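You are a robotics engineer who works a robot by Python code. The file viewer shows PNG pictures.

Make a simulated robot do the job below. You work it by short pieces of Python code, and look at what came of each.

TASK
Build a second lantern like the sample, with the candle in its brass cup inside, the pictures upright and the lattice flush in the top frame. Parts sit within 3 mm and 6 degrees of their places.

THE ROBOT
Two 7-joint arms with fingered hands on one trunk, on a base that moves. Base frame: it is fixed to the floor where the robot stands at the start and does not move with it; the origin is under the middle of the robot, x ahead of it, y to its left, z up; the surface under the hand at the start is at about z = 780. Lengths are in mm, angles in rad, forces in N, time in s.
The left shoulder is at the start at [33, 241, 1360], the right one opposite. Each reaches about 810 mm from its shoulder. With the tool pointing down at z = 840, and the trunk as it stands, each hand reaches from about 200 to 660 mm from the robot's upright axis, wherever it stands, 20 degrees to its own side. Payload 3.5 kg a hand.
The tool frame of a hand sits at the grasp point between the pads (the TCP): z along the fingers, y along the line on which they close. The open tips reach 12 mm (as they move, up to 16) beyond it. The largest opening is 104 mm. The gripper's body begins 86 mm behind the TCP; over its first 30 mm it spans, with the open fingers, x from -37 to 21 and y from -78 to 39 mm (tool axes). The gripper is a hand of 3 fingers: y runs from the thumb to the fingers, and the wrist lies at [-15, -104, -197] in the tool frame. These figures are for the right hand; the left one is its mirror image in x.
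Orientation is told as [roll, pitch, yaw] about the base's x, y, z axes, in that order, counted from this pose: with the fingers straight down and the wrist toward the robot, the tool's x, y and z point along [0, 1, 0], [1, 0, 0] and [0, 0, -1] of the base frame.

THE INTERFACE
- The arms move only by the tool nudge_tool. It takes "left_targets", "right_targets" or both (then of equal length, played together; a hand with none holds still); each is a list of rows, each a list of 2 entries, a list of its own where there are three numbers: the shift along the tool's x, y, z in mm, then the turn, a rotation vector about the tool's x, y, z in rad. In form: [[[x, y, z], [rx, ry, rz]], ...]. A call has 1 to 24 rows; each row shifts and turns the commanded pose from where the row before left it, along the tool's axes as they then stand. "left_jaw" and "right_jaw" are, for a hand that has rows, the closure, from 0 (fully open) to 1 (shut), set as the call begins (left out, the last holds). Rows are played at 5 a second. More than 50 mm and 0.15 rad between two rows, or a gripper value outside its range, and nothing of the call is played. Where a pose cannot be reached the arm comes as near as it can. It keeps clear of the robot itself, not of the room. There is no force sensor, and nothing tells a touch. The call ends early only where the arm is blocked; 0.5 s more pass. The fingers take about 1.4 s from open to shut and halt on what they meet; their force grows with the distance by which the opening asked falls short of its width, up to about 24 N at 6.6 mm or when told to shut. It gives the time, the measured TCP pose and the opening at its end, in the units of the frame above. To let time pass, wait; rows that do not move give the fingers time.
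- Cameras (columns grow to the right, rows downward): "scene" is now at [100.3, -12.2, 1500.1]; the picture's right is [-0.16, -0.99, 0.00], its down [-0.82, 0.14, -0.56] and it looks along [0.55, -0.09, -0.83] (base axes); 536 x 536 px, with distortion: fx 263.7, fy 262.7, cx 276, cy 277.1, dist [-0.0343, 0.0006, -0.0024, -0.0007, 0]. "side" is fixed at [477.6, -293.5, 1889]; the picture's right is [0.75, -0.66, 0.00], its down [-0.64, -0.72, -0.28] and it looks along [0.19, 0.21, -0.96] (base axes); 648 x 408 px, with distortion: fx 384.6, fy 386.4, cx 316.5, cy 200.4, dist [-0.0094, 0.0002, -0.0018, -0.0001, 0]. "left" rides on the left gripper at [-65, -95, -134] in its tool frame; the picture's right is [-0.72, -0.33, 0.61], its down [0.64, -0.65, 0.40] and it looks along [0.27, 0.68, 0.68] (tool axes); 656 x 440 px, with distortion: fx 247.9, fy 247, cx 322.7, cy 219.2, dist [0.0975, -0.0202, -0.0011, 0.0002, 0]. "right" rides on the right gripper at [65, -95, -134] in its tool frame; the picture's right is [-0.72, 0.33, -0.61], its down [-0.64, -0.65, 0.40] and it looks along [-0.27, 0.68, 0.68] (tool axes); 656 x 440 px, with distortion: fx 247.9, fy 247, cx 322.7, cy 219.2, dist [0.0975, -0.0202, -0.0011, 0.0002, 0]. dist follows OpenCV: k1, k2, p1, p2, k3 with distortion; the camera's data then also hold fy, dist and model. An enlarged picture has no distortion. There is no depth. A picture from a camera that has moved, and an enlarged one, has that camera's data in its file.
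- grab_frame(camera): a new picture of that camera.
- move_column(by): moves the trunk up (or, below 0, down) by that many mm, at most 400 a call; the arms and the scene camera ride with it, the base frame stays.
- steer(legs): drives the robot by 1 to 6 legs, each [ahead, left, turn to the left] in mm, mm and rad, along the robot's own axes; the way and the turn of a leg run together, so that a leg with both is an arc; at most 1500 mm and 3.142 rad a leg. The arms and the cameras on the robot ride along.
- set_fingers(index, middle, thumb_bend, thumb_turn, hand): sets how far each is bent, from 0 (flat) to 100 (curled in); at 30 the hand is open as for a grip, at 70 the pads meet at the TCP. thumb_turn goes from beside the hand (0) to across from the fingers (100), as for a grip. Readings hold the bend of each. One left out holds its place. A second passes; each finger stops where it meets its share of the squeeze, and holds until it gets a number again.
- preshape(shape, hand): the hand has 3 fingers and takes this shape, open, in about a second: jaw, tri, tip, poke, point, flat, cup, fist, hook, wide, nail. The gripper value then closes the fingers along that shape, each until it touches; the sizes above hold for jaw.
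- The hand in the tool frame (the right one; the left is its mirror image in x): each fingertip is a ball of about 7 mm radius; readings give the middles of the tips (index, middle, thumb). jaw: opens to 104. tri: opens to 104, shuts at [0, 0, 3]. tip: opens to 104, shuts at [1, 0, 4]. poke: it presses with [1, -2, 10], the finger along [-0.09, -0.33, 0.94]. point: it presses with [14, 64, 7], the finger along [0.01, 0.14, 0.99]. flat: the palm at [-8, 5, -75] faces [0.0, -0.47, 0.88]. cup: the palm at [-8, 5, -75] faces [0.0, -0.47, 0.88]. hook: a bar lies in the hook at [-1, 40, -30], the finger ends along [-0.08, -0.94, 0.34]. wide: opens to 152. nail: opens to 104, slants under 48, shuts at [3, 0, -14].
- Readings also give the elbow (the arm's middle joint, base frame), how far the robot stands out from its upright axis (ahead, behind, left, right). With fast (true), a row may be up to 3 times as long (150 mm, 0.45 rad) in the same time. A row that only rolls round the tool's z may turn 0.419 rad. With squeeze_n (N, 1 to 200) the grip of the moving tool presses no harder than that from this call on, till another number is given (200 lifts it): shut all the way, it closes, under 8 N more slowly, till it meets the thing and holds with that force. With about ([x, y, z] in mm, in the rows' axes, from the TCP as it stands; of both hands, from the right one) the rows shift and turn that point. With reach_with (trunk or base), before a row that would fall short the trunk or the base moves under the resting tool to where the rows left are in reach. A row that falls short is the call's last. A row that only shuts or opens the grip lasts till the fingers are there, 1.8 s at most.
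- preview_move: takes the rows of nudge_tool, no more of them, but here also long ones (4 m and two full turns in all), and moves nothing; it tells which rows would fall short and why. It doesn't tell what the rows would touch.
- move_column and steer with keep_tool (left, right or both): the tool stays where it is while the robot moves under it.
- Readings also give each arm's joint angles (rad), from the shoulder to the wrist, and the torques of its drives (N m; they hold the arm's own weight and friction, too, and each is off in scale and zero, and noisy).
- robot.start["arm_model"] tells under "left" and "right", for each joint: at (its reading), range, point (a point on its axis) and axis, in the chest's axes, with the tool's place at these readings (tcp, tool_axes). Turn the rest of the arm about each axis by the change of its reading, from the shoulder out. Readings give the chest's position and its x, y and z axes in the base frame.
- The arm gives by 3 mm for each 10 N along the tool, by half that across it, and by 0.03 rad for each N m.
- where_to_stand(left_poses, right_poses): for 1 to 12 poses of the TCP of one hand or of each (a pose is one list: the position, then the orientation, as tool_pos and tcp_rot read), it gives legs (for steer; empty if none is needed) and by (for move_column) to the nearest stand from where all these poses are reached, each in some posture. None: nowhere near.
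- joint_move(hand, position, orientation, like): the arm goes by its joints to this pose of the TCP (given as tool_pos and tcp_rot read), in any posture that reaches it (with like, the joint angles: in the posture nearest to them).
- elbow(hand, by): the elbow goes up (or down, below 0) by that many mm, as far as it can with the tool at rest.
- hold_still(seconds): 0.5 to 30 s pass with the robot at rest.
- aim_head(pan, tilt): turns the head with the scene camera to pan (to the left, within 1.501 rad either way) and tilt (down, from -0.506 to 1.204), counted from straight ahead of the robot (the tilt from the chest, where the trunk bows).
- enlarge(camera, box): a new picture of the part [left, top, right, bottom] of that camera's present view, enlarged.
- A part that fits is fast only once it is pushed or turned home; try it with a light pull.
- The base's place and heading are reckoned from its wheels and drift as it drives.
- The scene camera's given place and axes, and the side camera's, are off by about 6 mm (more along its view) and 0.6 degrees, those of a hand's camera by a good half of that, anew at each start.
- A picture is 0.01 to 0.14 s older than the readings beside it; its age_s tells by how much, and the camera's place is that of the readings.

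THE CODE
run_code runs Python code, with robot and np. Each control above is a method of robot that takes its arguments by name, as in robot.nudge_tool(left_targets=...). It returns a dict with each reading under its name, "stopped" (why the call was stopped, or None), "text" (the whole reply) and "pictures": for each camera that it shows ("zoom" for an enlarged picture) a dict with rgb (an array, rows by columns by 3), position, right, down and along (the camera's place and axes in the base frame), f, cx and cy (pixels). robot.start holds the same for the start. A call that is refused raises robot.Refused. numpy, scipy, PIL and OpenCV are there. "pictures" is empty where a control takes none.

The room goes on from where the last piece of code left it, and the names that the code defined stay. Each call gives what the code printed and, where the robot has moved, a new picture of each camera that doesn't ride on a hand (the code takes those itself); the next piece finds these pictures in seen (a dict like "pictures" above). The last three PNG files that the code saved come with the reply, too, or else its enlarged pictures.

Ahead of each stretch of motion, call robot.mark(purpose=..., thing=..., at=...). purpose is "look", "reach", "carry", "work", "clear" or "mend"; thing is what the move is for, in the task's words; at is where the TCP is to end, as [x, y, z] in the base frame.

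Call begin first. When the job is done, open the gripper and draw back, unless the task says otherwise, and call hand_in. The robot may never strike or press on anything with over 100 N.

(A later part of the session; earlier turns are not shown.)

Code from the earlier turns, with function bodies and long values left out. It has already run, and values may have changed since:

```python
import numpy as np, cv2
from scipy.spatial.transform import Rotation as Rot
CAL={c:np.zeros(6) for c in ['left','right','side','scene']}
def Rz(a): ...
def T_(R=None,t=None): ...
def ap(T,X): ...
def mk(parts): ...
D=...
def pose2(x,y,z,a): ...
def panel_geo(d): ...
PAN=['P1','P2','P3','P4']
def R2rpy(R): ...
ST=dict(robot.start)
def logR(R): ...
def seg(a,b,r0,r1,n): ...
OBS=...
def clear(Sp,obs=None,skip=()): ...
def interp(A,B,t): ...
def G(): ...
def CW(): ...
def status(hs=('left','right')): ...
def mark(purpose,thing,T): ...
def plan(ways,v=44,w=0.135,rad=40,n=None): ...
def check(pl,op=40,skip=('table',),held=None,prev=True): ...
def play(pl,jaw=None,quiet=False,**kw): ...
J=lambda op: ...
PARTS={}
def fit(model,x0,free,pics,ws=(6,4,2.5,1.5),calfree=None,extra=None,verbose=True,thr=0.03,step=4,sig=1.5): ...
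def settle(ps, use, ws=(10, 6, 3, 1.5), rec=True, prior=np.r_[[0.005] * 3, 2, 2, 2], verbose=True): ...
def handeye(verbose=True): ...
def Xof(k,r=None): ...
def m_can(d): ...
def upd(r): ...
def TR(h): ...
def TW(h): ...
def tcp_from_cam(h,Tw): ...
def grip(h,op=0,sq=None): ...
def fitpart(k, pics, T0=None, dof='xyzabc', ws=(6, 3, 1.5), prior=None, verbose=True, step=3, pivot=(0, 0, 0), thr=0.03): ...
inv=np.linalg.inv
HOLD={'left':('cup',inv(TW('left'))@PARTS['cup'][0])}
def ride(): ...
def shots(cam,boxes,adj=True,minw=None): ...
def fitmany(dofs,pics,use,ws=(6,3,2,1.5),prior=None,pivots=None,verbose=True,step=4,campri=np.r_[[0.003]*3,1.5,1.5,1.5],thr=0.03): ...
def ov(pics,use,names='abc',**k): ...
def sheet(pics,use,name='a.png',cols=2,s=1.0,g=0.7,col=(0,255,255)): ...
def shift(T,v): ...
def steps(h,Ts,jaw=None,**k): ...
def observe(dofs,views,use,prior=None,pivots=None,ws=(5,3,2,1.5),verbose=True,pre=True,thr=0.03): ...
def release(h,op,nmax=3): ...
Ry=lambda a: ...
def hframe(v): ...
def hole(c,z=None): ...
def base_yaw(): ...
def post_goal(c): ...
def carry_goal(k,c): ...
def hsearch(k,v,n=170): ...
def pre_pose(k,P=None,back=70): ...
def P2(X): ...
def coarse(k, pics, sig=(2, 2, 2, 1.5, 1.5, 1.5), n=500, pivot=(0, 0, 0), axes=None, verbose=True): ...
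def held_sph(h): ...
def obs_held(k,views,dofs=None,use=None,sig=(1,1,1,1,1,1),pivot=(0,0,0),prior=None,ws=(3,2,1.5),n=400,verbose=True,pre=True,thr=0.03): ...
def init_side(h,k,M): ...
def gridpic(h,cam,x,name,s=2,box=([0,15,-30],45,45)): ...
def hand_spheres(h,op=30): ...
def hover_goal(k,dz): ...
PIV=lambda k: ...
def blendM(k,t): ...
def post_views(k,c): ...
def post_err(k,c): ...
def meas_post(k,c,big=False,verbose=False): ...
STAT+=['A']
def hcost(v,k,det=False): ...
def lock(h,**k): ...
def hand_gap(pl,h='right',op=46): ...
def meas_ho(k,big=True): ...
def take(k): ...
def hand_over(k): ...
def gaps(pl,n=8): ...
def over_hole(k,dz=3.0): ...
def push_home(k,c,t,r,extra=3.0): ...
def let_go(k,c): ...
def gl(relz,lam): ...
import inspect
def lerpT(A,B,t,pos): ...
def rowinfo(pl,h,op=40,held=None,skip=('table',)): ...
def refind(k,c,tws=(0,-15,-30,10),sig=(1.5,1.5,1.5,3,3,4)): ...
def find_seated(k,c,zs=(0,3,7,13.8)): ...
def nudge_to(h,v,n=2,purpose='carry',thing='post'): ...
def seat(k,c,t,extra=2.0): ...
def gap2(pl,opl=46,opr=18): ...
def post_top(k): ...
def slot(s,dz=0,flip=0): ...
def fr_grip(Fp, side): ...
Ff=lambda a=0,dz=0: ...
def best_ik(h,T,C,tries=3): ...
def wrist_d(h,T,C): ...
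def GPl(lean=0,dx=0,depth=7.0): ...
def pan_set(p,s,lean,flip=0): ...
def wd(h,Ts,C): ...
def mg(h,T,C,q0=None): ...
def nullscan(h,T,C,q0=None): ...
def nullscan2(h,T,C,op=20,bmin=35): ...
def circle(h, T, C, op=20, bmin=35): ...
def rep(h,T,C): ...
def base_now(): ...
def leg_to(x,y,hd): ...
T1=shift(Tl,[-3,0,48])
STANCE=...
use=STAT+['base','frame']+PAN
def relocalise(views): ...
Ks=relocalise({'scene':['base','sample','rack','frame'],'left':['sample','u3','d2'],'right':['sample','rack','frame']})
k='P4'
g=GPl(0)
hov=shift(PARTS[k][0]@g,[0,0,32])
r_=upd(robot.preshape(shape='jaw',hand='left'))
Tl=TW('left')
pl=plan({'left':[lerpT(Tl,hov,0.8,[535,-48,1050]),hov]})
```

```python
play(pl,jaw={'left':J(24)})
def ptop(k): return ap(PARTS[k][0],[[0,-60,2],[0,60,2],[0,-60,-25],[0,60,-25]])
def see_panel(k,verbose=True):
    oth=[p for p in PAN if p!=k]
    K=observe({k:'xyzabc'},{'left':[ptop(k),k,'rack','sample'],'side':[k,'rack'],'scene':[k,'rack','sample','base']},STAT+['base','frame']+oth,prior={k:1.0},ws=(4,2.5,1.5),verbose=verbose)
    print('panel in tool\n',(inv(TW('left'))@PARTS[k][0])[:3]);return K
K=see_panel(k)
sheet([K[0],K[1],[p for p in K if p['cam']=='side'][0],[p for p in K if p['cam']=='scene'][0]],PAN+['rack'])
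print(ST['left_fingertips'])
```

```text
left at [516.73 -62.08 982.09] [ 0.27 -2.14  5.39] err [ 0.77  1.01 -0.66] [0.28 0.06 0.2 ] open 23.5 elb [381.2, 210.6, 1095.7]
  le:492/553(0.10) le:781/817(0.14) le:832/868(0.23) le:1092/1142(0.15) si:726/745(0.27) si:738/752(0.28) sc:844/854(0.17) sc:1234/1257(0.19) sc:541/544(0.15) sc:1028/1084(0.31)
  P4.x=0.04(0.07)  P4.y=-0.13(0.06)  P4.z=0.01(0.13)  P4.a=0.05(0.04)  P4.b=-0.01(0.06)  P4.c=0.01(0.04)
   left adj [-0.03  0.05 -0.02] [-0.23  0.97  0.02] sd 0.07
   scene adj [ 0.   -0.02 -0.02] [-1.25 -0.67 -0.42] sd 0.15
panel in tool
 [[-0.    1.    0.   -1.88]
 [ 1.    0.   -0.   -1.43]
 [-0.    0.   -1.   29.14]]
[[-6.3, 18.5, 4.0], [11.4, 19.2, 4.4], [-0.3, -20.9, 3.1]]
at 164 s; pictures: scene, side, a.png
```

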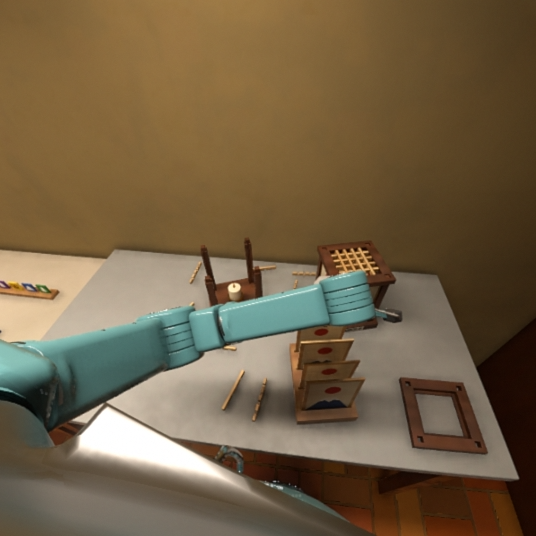

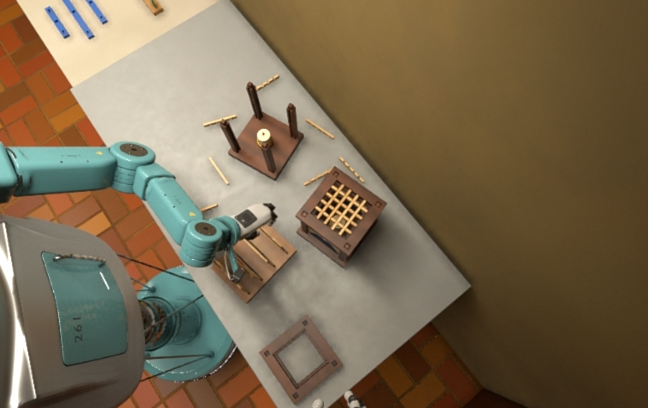

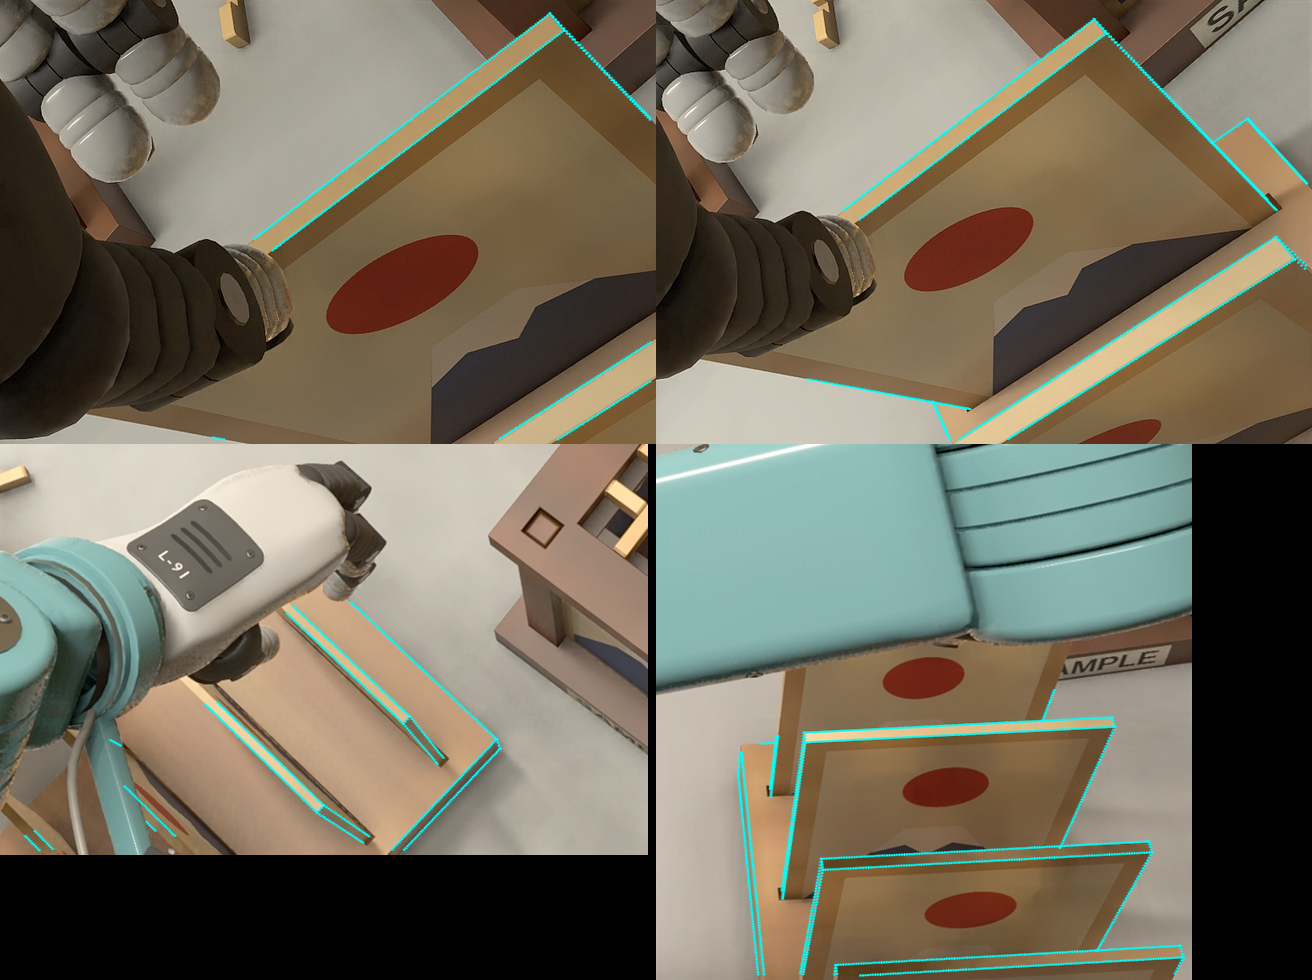

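```python
Tg=PARTS[k][0]@GPl(0,depth=7.5)
mark('reach','panel',Tg);pl=plan({'left':[Tg]},v=16);play(pl)
K=see_panel(k,False)
```

```text
left at [516.84 -63.19 950.29] [-0.36 -2.14  4.93] err [0.81 0.03 0.03] [-0.4   0.01 -0.3 ] open 23.5 elb [369.9, 214.8, 1087.1]
panel in tool
 [[ 0.01  1.   -0.   -0.16]
 [ 1.   -0.01 -0.   -0.52]
 [-0.   -0.   -1.   -4.2 ]]
at 165 s; pictures: scene, side, 1193_zoom.png, 1194_zoom.png, 1195_zoom.png
```

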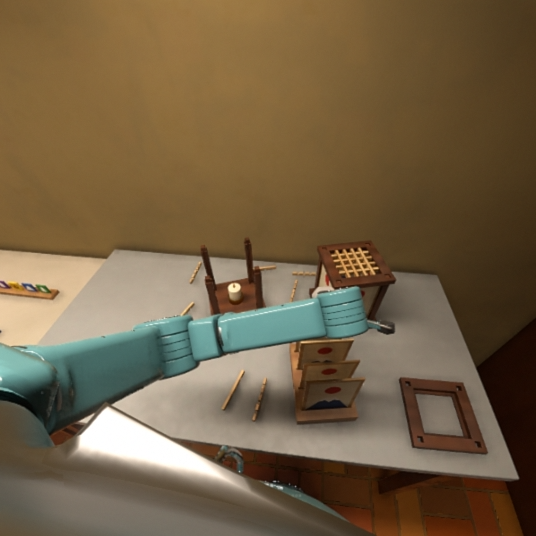

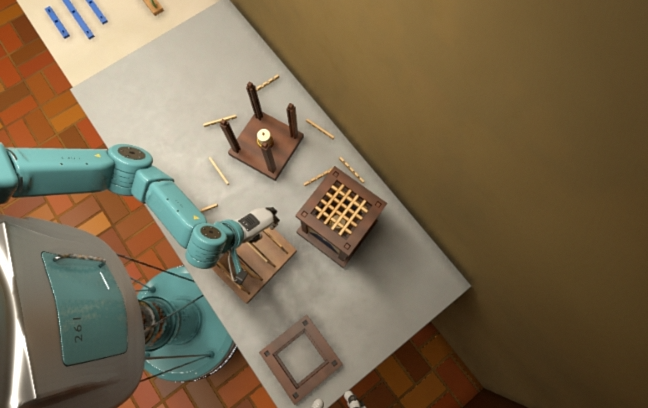

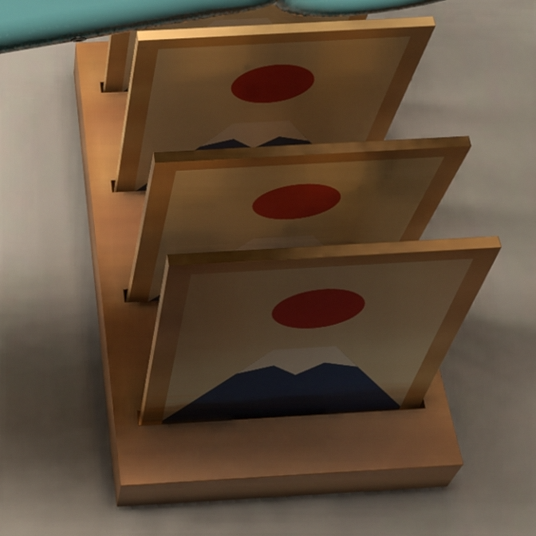

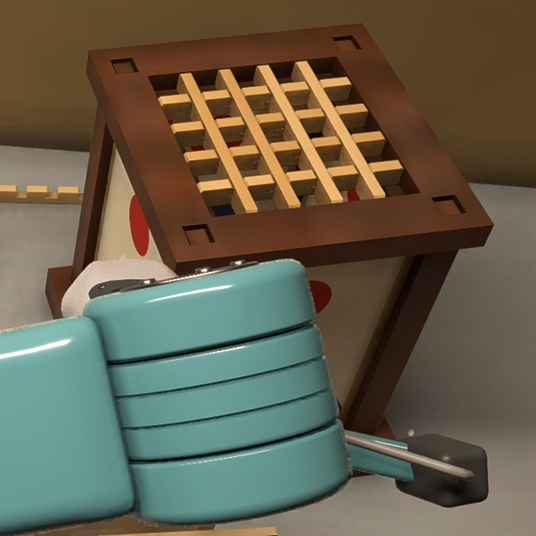

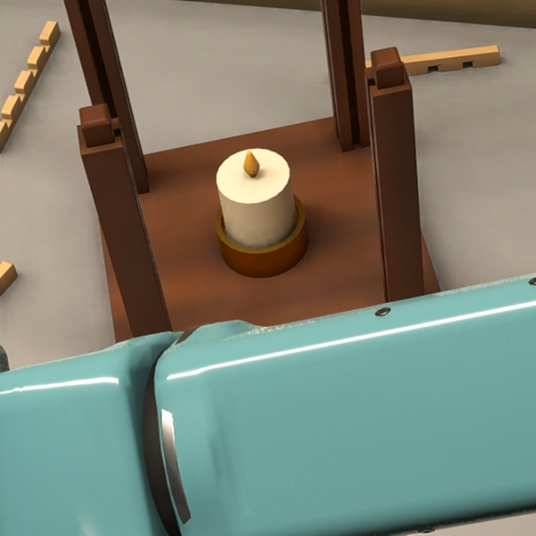

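```python
grip('left',0,sq=6)
K=see_panel(k,True)
sheet([K[0],K[1]],[k])
```

```text
left opening 0.0 tips [[-7.4, 7.2, 4.6], [11.6, 6.7, 3.9], [-0.8, -7.6, 2.5]] bend [70.0, 70.0, 70.0, 100.0] t 167.1
  le:470/609(0.18) le:750/840(0.11) le:751/805(0.22) le:1084/1107(0.20) si:678/697(0.26) si:701/718(0.29) sc:597/606(0.16) sc:989/1013(0.18) sc:730/736(0.15) sc:1282/1357(0.31)
  P4.x=-0.14(0.09)  P4.y=0.10(0.05)  P4.z=0.57(0.12)  P4.a=-0.52(0.04)  P4.b=-0.19(0.08)  P4.c=-0.17(0.07)
   left adj [-0.05  0.09 -0.02] [-0.43  0.02 -0.05] sd 0.06
   scene adj [ 0.02 -0.02 -0.02] [-1.22 -0.3  -0.46] sd 0.15
panel in tool
 [[ 0.    1.    0.   -0.2 ]
 [ 1.   -0.   -0.   -0.48]
 [-0.    0.   -1.   -4.74]]
at 167 s; pictures: scene, side, a.png
```

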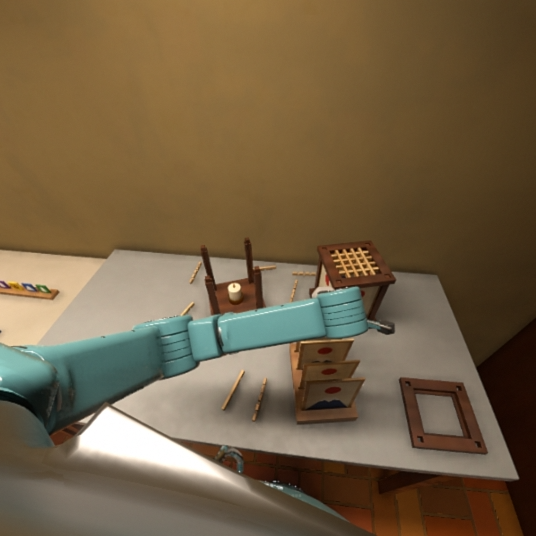

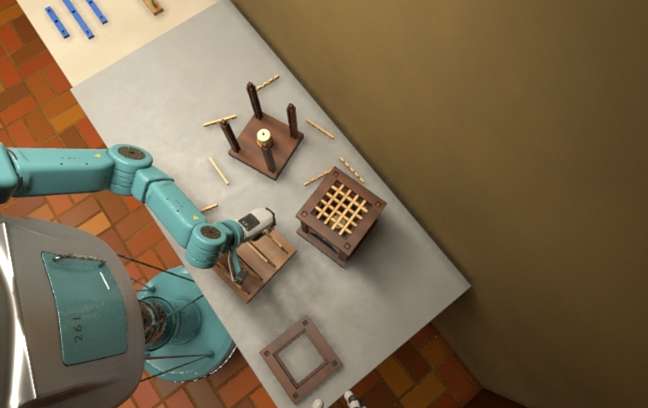

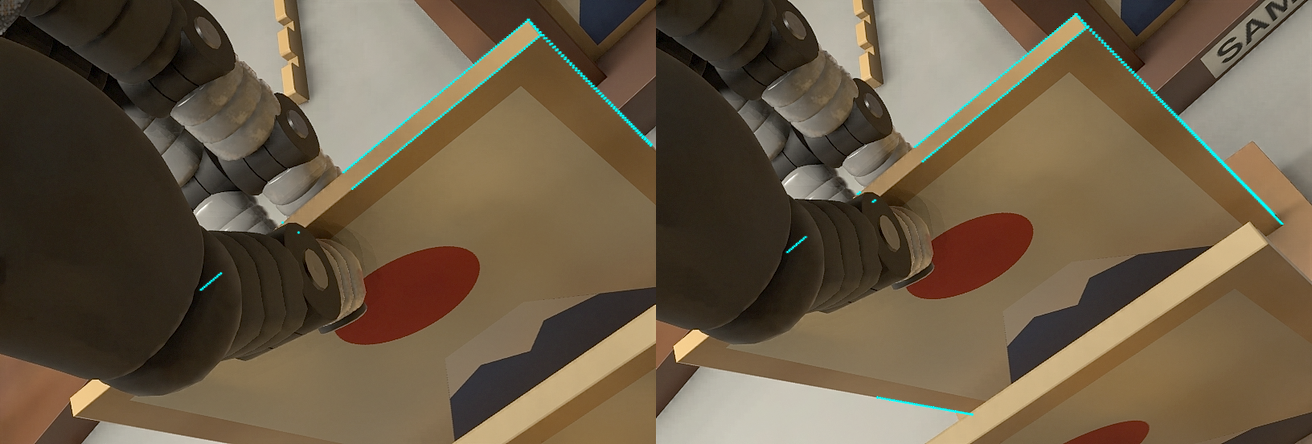

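```python
HOLD['left']=(k,inv(TW('left'))@PARTS[k][0])
T0=TW('left');T1=T0@T_(t=[0,0,-14])
mark('carry','panel',slot('F')@GPl(0));steps('left',[interp(T0,T1,0.4),T1])
print(ST['left_fingertips'],ST['left_bend'])
K=see_panel(k,True)
sheet([K[0],K[1]],[k])
```

```text
left at [516.03 -62.78 963.69] [-0.19 -2.2   4.82] err [ 0.03 -0.   -0.18] [ 0.07 -0.08 -0.13] open 0.0 elb [377.1, 212.5, 1086.2]
[[-7.4, 7.2, 4.6], [10.9, 7.7, 4.9], [-0.8, -7.6, 2.5]] [69.0, 70.0, 70.0, 100.0]
  le:404/515(0.12) le:762/854(0.13) le:776/817(0.21) le:1103/1137(0.17) si:693/714(0.22) si:716/732(0.29) sc:535/543(0.19) sc:1057/1083(0.20) sc:646/650(0.15) sc:1130/1206(0.27)
  P4.x=0.40(0.09)  P4.y=-0.04(0.06)  P4.z=0.14(0.11)  P4.a=-0.09(0.04)  P4.b=0.04(0.07)  P4.c=0.12(0.06)
   left adj [0.04 0.09 0.  ] [-0.97  0.09  0.01] sd 0.06
   scene adj [ 0.02 -0.02 -0.02] [-1.28 -0.33 -0.49] sd 0.15
panel in tool
 [[ 0.    1.    0.01 -0.27]
 [ 1.   -0.   -0.   -0.08]
 [-0.    0.01 -1.   -4.87]]
at 168 s; pictures: scene, side, a.png
```

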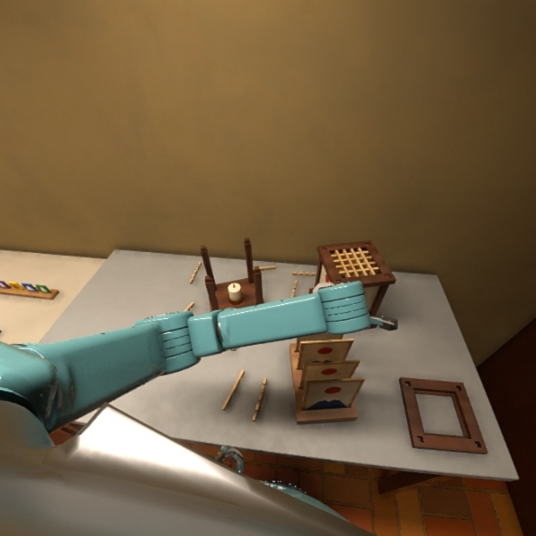

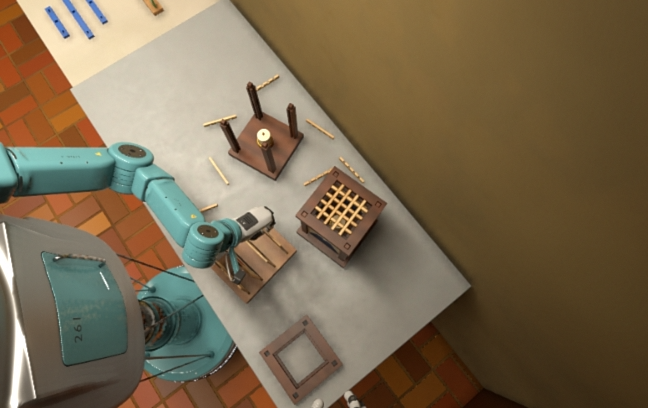

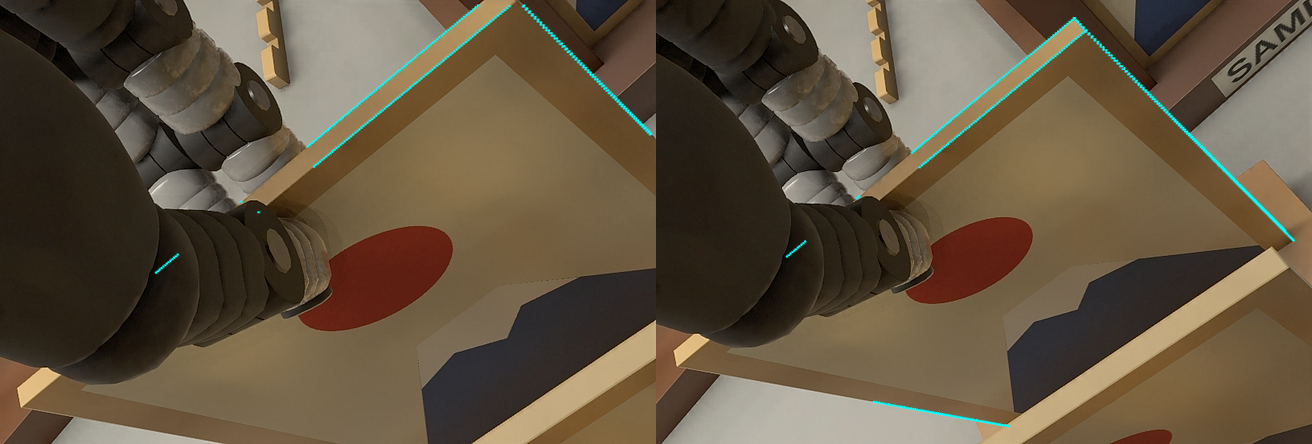

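```python
def pan_sph(h='left'):
    k,M=HOLD[h];W2=D['nW']/2;H=D['nH']+2
    X=np.r_[seg((0,-W2,-H),(0,W2,-H),2,2,13),seg((0,-W2,-H),(0,-W2,0),2,2,10),seg((0,W2,-H),(0,W2,0),2,2,10),seg((0,0,-H),(0,0,-20),2,2,6)];X[:,:3]=ap(M,X[:,:3]);return X
def held_rows(pl,h,Sp0,skip=('table',)):
    o=[]
    for T in pl[h][1:]:
        Sp=Sp0.copy();Sp[:,:3]=ap(T,Sp[:,:3]);c=clear(Sp,skip=skip);o.append('%d:%s'%(c[0],c[1]))
    print(' '.join(o))
OBS.pop(k,None)
s='F';T0=TW('left');Th=slot(s,199)@inv(HOLD['left'][1]);print(Th[:3,3],np.degrees(R2rpy(Th[:3,:3])))
wl=[T0@T_(t=[0,0,-30]),lerpT(T0,Th,0.2,[540,-15,1150]),lerpT(T0,Th,0.5,[610,70,1190]),shift(Th,[-25,-20,18]),Th]
pl=plan({'left':wl},v=38)
check(pl,op=5);held_rows(pl,'left',pan_sph())
```

```text
[ 760.84  202.4  1164.83] [ 0.37  0.09 17.78]
left 15 rows; clear (36.3, 'P3', 33, 0) held - ikerr 0.0 margin 0.01 elbow z 1093 [ 1.63  0.84 -1.39  1.34  0.94 -1.48  1.13]
every row is in reach
4:rack 35:rack 54:sample 47:sample 40:sample 36:sample 50:sample 64:postNR 45:postNR 32:postNR 32:postNR 51:postNR 41:postFR 18:postFR 9:postFL
at 168 s; pictures: scene, side
```

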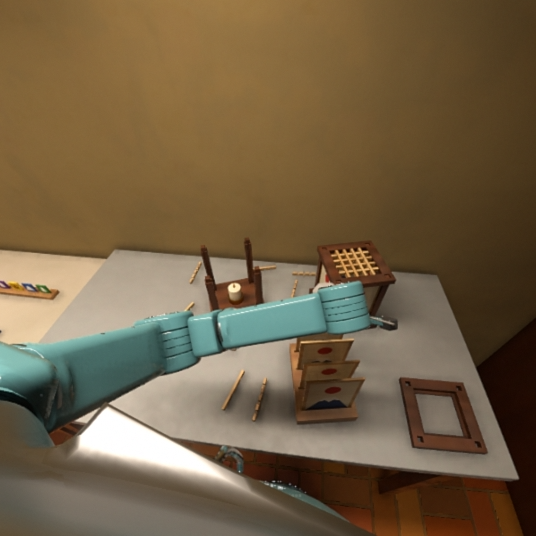

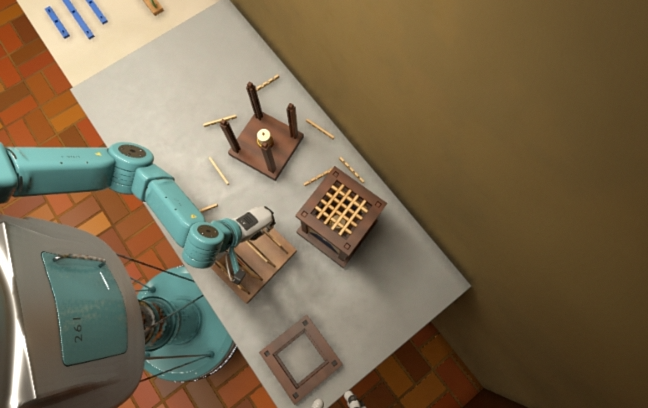

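```python
mark('carry','panel',slot('F')@GPl(0));play(pl)
print(ST['left_fingertips'],ST['left_bend'])
ENDS={'F':('A','D'),'N':('B','C'),'L':('A','B'),'R':('D','C')}
def pviews(k,s):
    a,b=ENDS[s];ta,tb=post_top(a),post_top(b);both=np.r_[ta,tb]
    return {'left':[k,both,ta,tb,'base'],'side':[k,both,'base'],'scene':[k,both,'base','sample']}
def panel_dims(k,K,free=('nH','nW','nT')):
    T0=PARTS[k][0].copy();use=STAT+['base']
    E0,So0=mk([(T,e if n in use else [],b) for n,(T,e,b) in PARTS.items() if n!=k])
    def m(d):
        e,b=panel_geo(d);T=T0@T_(Rot.from_rotvec(np.radians([d['a'],d['b'],d['c']])).as_matrix(),[d['x'],d['y'],d['z']])
        return np.concatenate([E0,ap(T,np.array(e,float))]),list(So0)+[(T,x) for x in b]
    x0=dict(D);x0.update({j:0. for j in 'xyzabc'})
    d=fit(m,x0,list('xyzabc')+list(free),K,ws=(8,5,3,2,1.5));return d,T0@T_(Rot.from_rotvec(np.radians([d['a'],d['b'],d['c']])).as_matrix(),[d['x'],d['y'],d['z']])
K=obs_held(k,pviews(k,s),use=STAT+['base'],sig=(1,1,1,1.5,1.5,1.5),n=900,pivot=(0,0,-8),ws=(5,3,2))
d_,Tn=panel_dims(k,K)
sheet([K[0],K[1]]+[p for p in K if p['cam']=='side'][:2]+[p for p in K if p['cam']=='scene'][:2],[k,'A','D'])
```

```text
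left at [ 762.2   199.6  1164.91] [ 0.38  0.16 17.82] err [ 1.36 -2.8   0.08] [-0.    0.07  0.04] open 0.0 elb [452.5, 372.6, 1318.6]
[[-5.7, 7.4, 4.1], [11.4, 8.6, 3.4], [-0.8, -7.6, 2.5]] [69.0, 70.0, 70.0, 100.0]
  coarse P4 [-0.15 -0.07 -0.06  0.68  1.17 -1.18] score 0.303 from 0.123
  le:512/525(0.20) le:1203/1220(0.26) le:831/838(0.31) le:1053/1064(0.24) le:1094/1110(0.38) si:493/500(0.22) si:1129/1137(0.23) si:1753/1759(0.16) sc:639/639(0.35) sc:1590/1613(0.33) sc:1967/2000(0.29) sc:1361/1375(0.15)
  P4.x=0.13(0.06)  P4.y=0.08(0.05)  P4.z=0.18(0.07)  P4.a=0.04(0.02)  P4.b=0.02(0.02)  P4.c=-0.01(0.02)
   left adj [-0.1   0.01 -0.1 ] [-1.55 -0.28  1.65] sd 0.07
   scene adj [-0.   -0.05 -0.04] [-0.96 -0.65 -0.18] sd 0.18
  le:509/526(0.19) le:1196/1221(0.25) le:800/838(0.28) le:1013/1064(0.19) le:1085/1113(0.38) si:492/500(0.22) si:1123/1137(0.23) si:1752/1759(0.16) sc:631/639(0.34) sc:1549/1612(0.31) sc:1909/2000(0.27) sc:1361/1375(0.15)
  x=0.01(0.07)  y=0.02(0.04)  z=-0.02(0.08)  a=0.00(0.02)  b=-0.02(0.03)  c=-0.01(0.02)  nH=168.00(0.14)  nW=117.15(0.04)  nT=4.10(0.06)
at 171 s; pictures: scene, side, a.png
```

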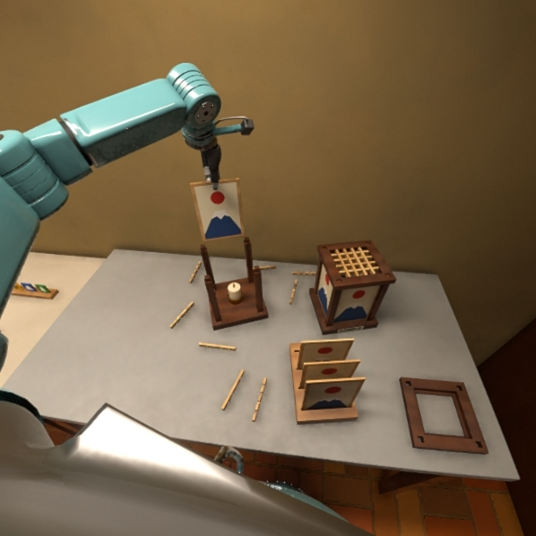

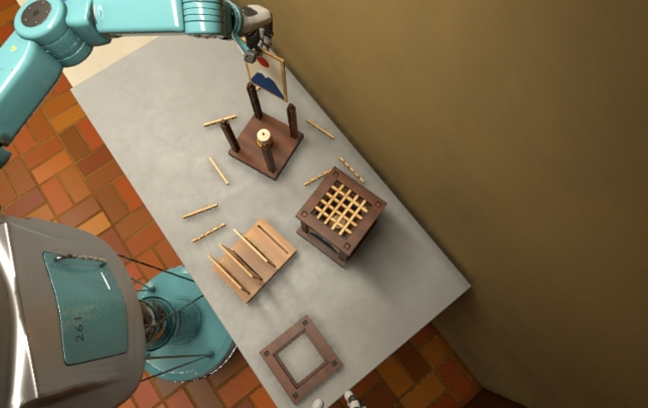

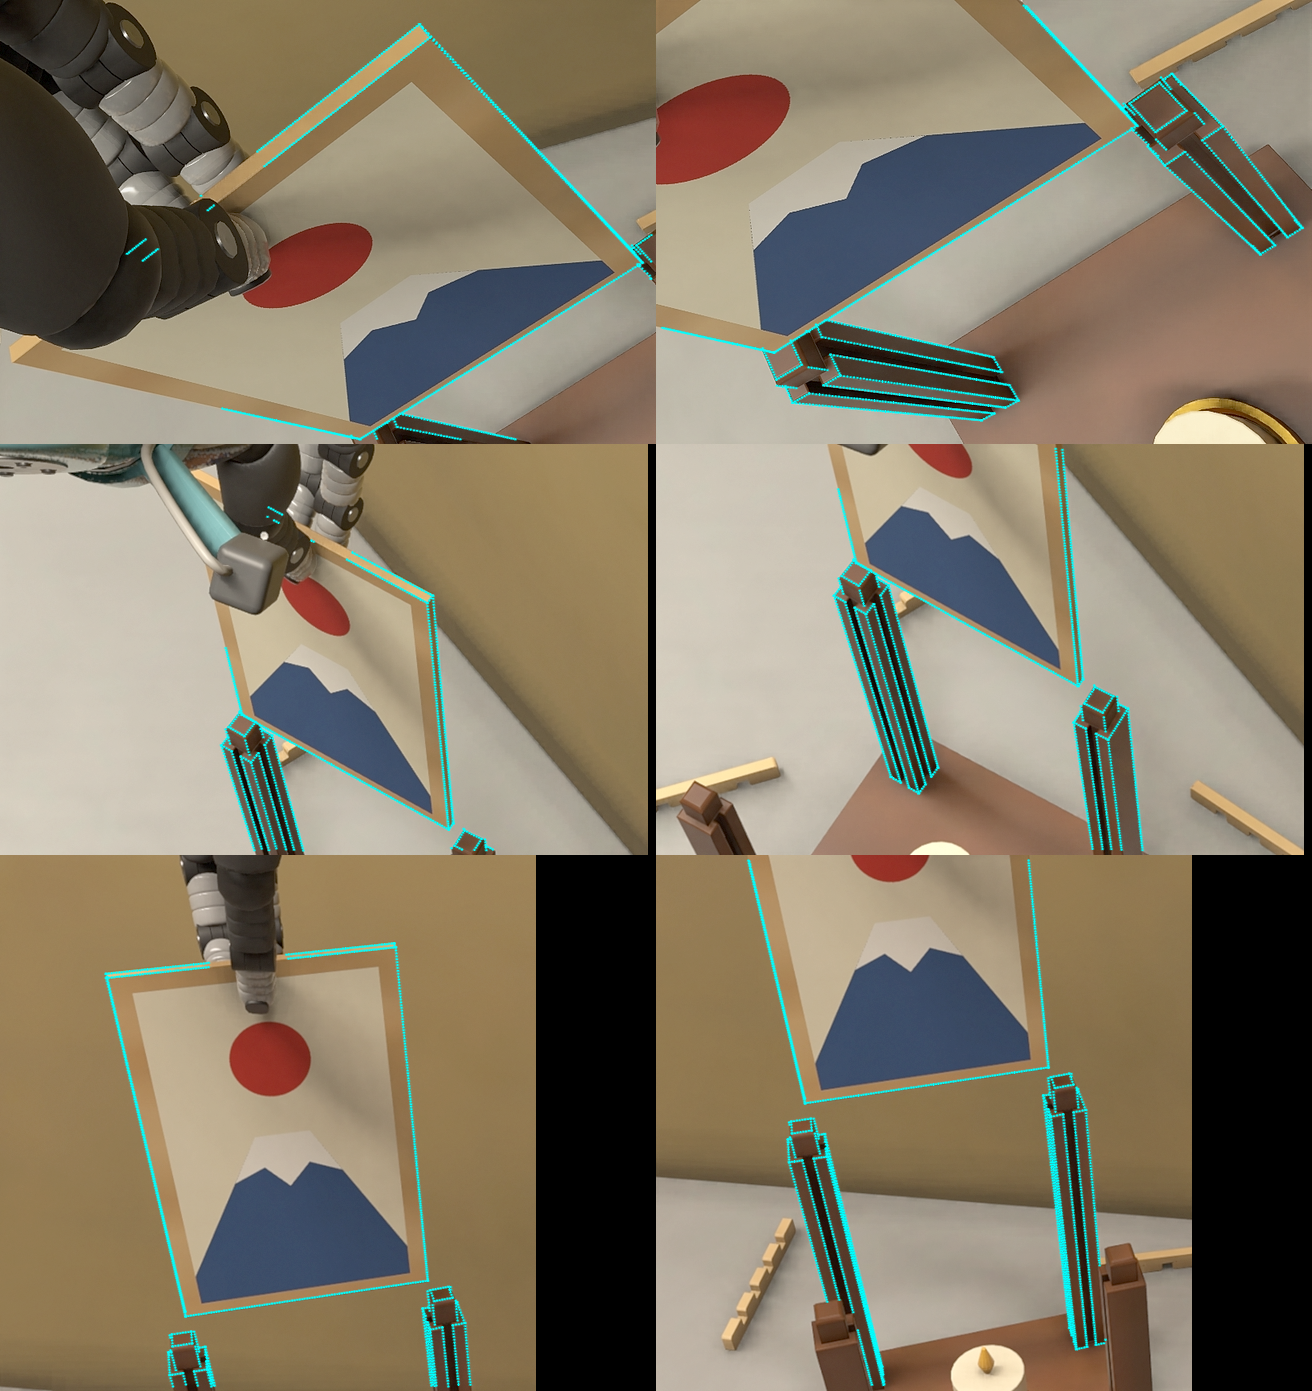

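```python
FLIP={'F':0,'N':0,'L':-180,'R':-180}
def groove(kp,other,top=True):
    P=PARTS[kp][0];ax=P[:3,2]*np.sign(P[2,2]);c=P[:3,3]+ax*(D['pl']/2 if top else -D['pl']/2);u=PARTS[other][0][:3,3]-P[:3,3]
    ns=[P[:3,0],-P[:3,0],P[:3,1],-P[:3,1]];n=max(ns,key=lambda a:a@u);return c+n*7.3,c+n*D['tn']/2
def slotF(s):
    # frame at the middle between the groove mouths, axes like the panel's
    a,b=ENDS[s];ga,ta=groove(a,b);gb,tb=groove(b,a);R=slot(s,0,FLIP[s])[:3,:3];y=(ga-gb);y[2]=0;y/=np.linalg.norm(y);y*=np.sign(y@R[:,1]);z=np.array([0,0,1.]);x=np.cross(y,z)
    slotF.gap=np.linalg.norm(ta-tb);return T_(np.c_[x,y,z],(ga+gb)/2)
def pan_err(k,s,pr=True):
    S=slotF(s);Q=inv(S)@PARTS[k][0];c=ap(Q,[[0,D['nW']/2,-D['nH']],[0,-D['nW']/2,-D['nH']]]);m=c.mean(0);rot=np.degrees(logR(Q[:3,:3]))
    if pr: print(k,'thick off %.2f %.2f | width off %.2f | over shoulder %.2f %.2f'%(c[0,0],c[1,0],m[1],c[0,2],c[1,2]),'rot',rot,'top',Q[:3,3],'tenon gap %.2f'%slotF.gap)
    return c,m,rot
def meas_pan(k,s,big=False,posts=False,name='a.png'):
    a,b=ENDS[s];dofs={a:'ab',b:'ab'} if posts else {};T0={x:PARTS[x][0].copy() for x in (a,b)}
    ride();Kk=[]
    for cam,boxes in pviews(k,s).items(): Kk+=shots(cam,[Xof(x) if isinstance(x,str) else x for x in boxes])
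    use=[u for u in STAT+['base'] if u!=k]
    fitmany({},[p for p in Kk if p['cam']!='side'],use,ws=(10,5,2.5),verbose=False,step=6);ride()
    coarse(k,Kk,sig=(1,1,1,1.5,1.5,1.5) if big else (.7,.7,.7,.5,.7,.7),pivot=(0,0,-8),n=900 if big else 400,verbose=False)
    dd={k:'xyzabc'};dd.update(dofs);pv={x:(0,0,85 if x=='D' else -85) for x in (a,b)};pv[k]=(0,0,-8)
    fitmany(dd,Kk,use,ws=(4,2.5,1.5),prior={k:2,a:1,b:1},pivots=pv,verbose=False)
    print('med %.2f n %d'%(fit.med,fit.n),ST['left_fingertips'],'in tool',HOLD['left'][1][:3,3] if 'left' in HOLD else '',np.degrees(logR(HOLD['left'][1][:3,:3]@GPl(0)[:3,:3])) if 'left' in HOLD else '')
    c,m,rot=pan_err(k,s)
    l_=[p for p in Kk if p['cam']=='left'];s_=[p for p in Kk if p['cam']=='side'];c_=[p for p in Kk if p['cam']=='scene']
    sheet([l_[min(2,len(l_)-1)],l_[min(3,len(l_)-1)],s_[min(1,len(s_)-1)],c_[min(1,len(c_)-1)]],[k,a,b],name=name);return c,m,rot,Kk
def pan_goal(s,h): return slotF(s)@T_(t=[0,0,D['nH']+h])@inv(HOLD['left'][1])
c,m,rot=pan_err(k,s)
print(inv(TW('left'))@PARTS[k][0])
```

```text
P4 thick off -0.02 -2.71 | width off 1.09 | over shoulder 28.32 26.79 rot [ 0.76  1.34 -1.31] top [  2.55  -1.18 195.49] tenon gap 116.55
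[[-0.02  1.   -0.01 -0.63]
 [ 1.    0.02  0.02 -0.  ]
 [ 0.02 -0.01 -1.   -4.57]
 [ 0.    0.    0.    1.  ]]
at 171 s; pictures: none, as the robot has not moved
```

```python
def go_pan(s,h,n=3,purpose='carry'):
    T0=TW('left');Th=pan_goal(s,h);mark(purpose,'panel',pan_goal(s,-D['pl']))
    ts={2:(0.6,1),3:(0.35,0.8,1),4:(0.2,0.55,0.85,1)}[n];steps('left',[interp(T0,Th,x) for x in ts])
go_pan(s,D['tl']+2.5)
c,m,rot,K=meas_pan(k,s)
```

```text
left at [ 757.1   200.31 1152.91] [-0.02 -1.27 19.14] err [-3.22 -2.7  -0.66] [ 0.44 -0.07  0.03] open 0.0 elb [452.0, 376.2, 1314.7]
med 0.23 n 13456 [[-5.7, 7.4, 4.1], [11.4, 8.6, 3.4], [-0.8, -7.6, 2.5]] in tool [-0.63 -0.   -4.55] [1.16 0.4  0.94]
P4 thick off -1.39 -1.15 | width off 1.68 | over shoulder 17.66 16.94 rot [ 0.35 -0.11  0.12] top [ -1.6    0.65 185.3 ] tenon gap 116.55
at 173 s; pictures: scene, side, a.png
```

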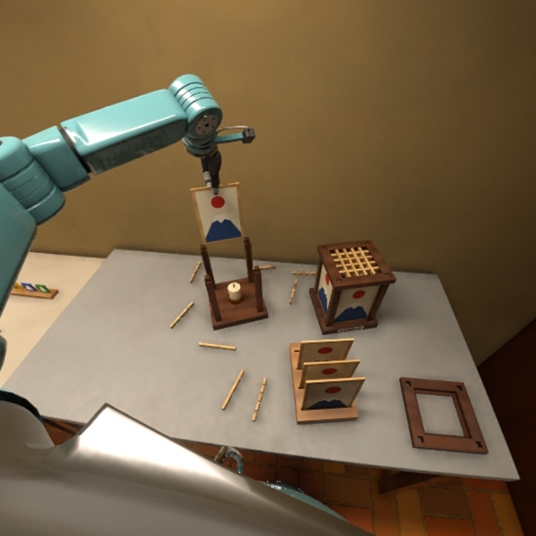

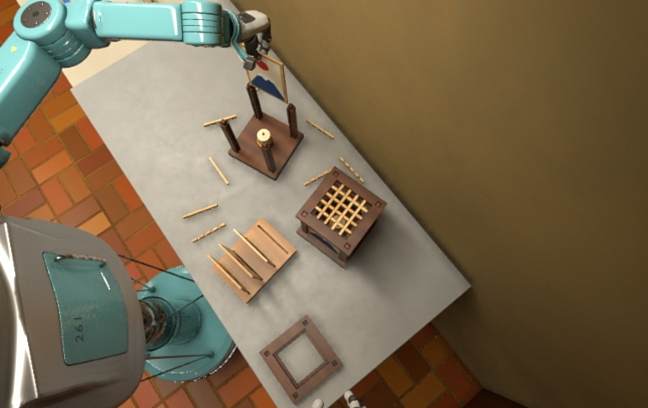

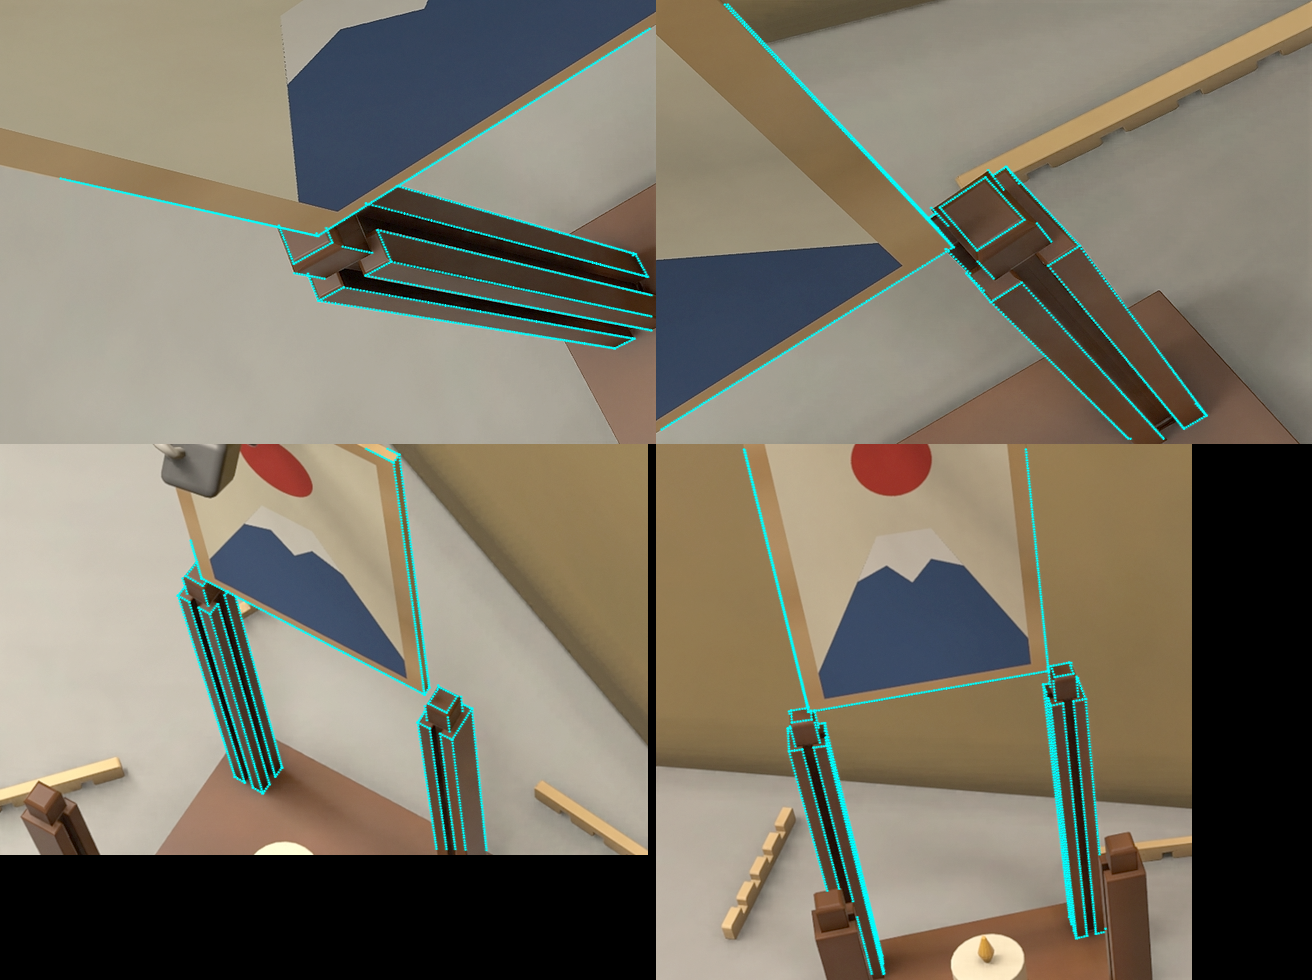

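```python
def trim_pan(s,c,m,h,gain=1.0,n=2,yaw=True,purpose='carry',lead=0):
    # shift so that the bottom edge is centred at height h over the shoulders
    S=slotF(s);T0=TW('left');v=S[:3,:3]@np.array([-m[0]*gain,-m[1]*gain,h-m[2]]);a=(c[0,0]-c[1,0])/D['nW'] if yaw else 0
    T1=T_(Rz(a)@T0[:3,:3],T0[:3,3]+v);mark(purpose,'panel',pan_goal(s,-D['pl']))
    if n==1: Ts=[T1]
    else:
        Ts=[T_(T1[:3,:3],np.r_[T1[:2,3],T0[2,3]+v[2]*x]) for x in ([0.3,1] if n==2 else [0.15,0.6,1])]
    steps('left',Ts)
trim_pan(s,c,m,D['tl']+0.5)
c,m,rot,K=meas_pan(k,s)
```

```text
left at [ 758.1   199.61 1149.71] [ 0.1  -1.27 19.14] err [-2.24 -2.34 -1.89] [0.15 0.05 0.04] open 0.0 elb [452.0, 375.1, 1310.1]
med 0.24 n 13495 [[-5.7, 7.4, 4.1], [11.4, 8.6, 3.4], [-0.8, -7.6, 2.5]] in tool [-0.64 -0.03 -4.55] [1.17 0.42 0.94]
P4 thick off -0.82 -0.63 | width off 0.54 | over shoulder 14.79 13.99 rot [ 0.39 -0.03  0.09] top [ -0.82  -0.61 182.39] tenon gap 116.55
at 173 s; pictures: scene, side, a.png
```

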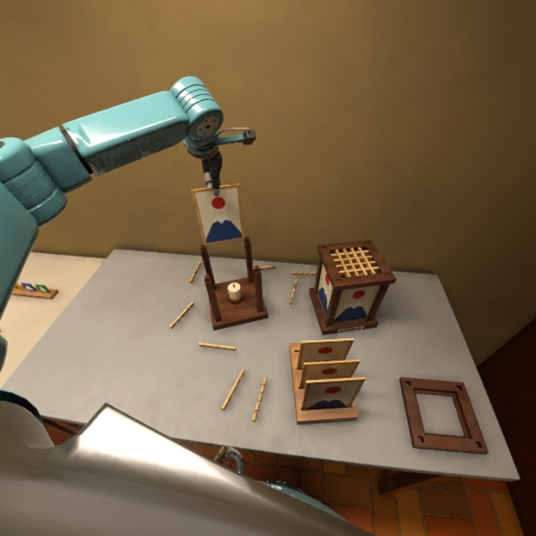

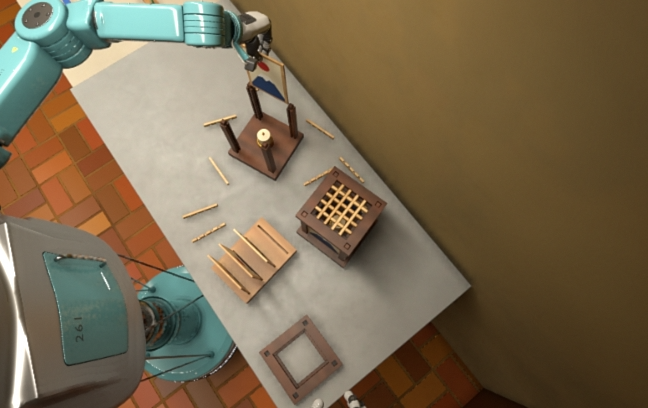

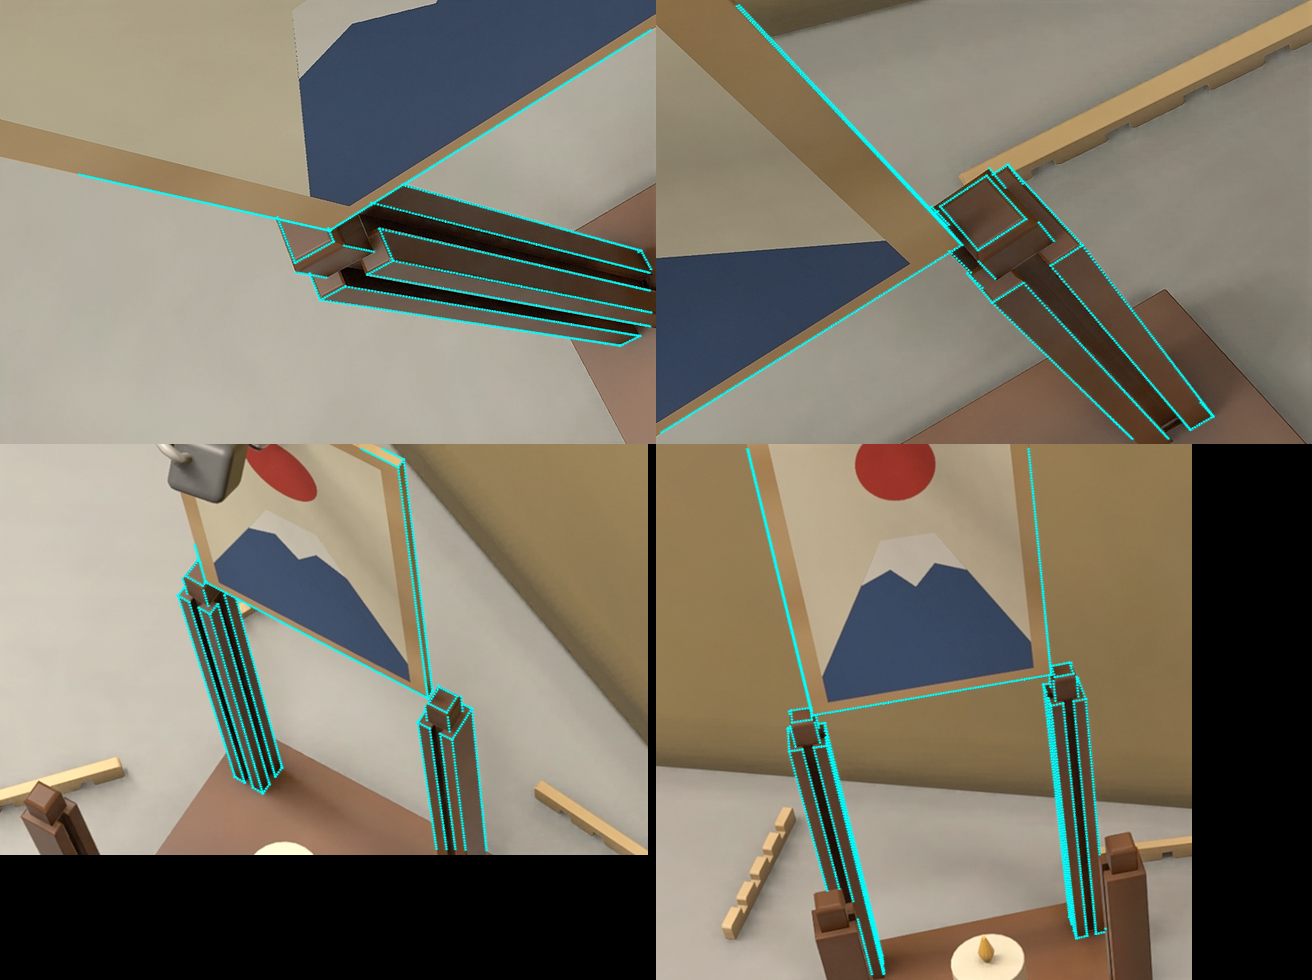

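```python
trim_pan(s,c,m,9.0,n=3,purpose='work')
c,m,rot,K=meas_pan(k,s,posts=True)
```

```text
left at [ 759.6   199.7  1145.51] [ 0.1  -1.27 19.14] err [-1.01 -2.23 -0.83] [ 0.15 -0.01  0.03] open 0.0 elb [453.1, 376.1, 1308.3]
med 0.24 n 13587 [[-5.7, 7.4, 4.1], [11.4, 8.6, 3.4], [-0.8, -7.6, 2.5]] in tool [-0.72 -0.   -4.56] [1.23 0.45 0.92]
P4 thick off -0.04 0.12 | width off -0.02 | over shoulder 9.52 8.69 rot [ 0.41 -0.01  0.07] top [  0.01  -1.21 177.1 ] tenon gap 117.75
at 174 s; pictures: scene, side, a.png
```

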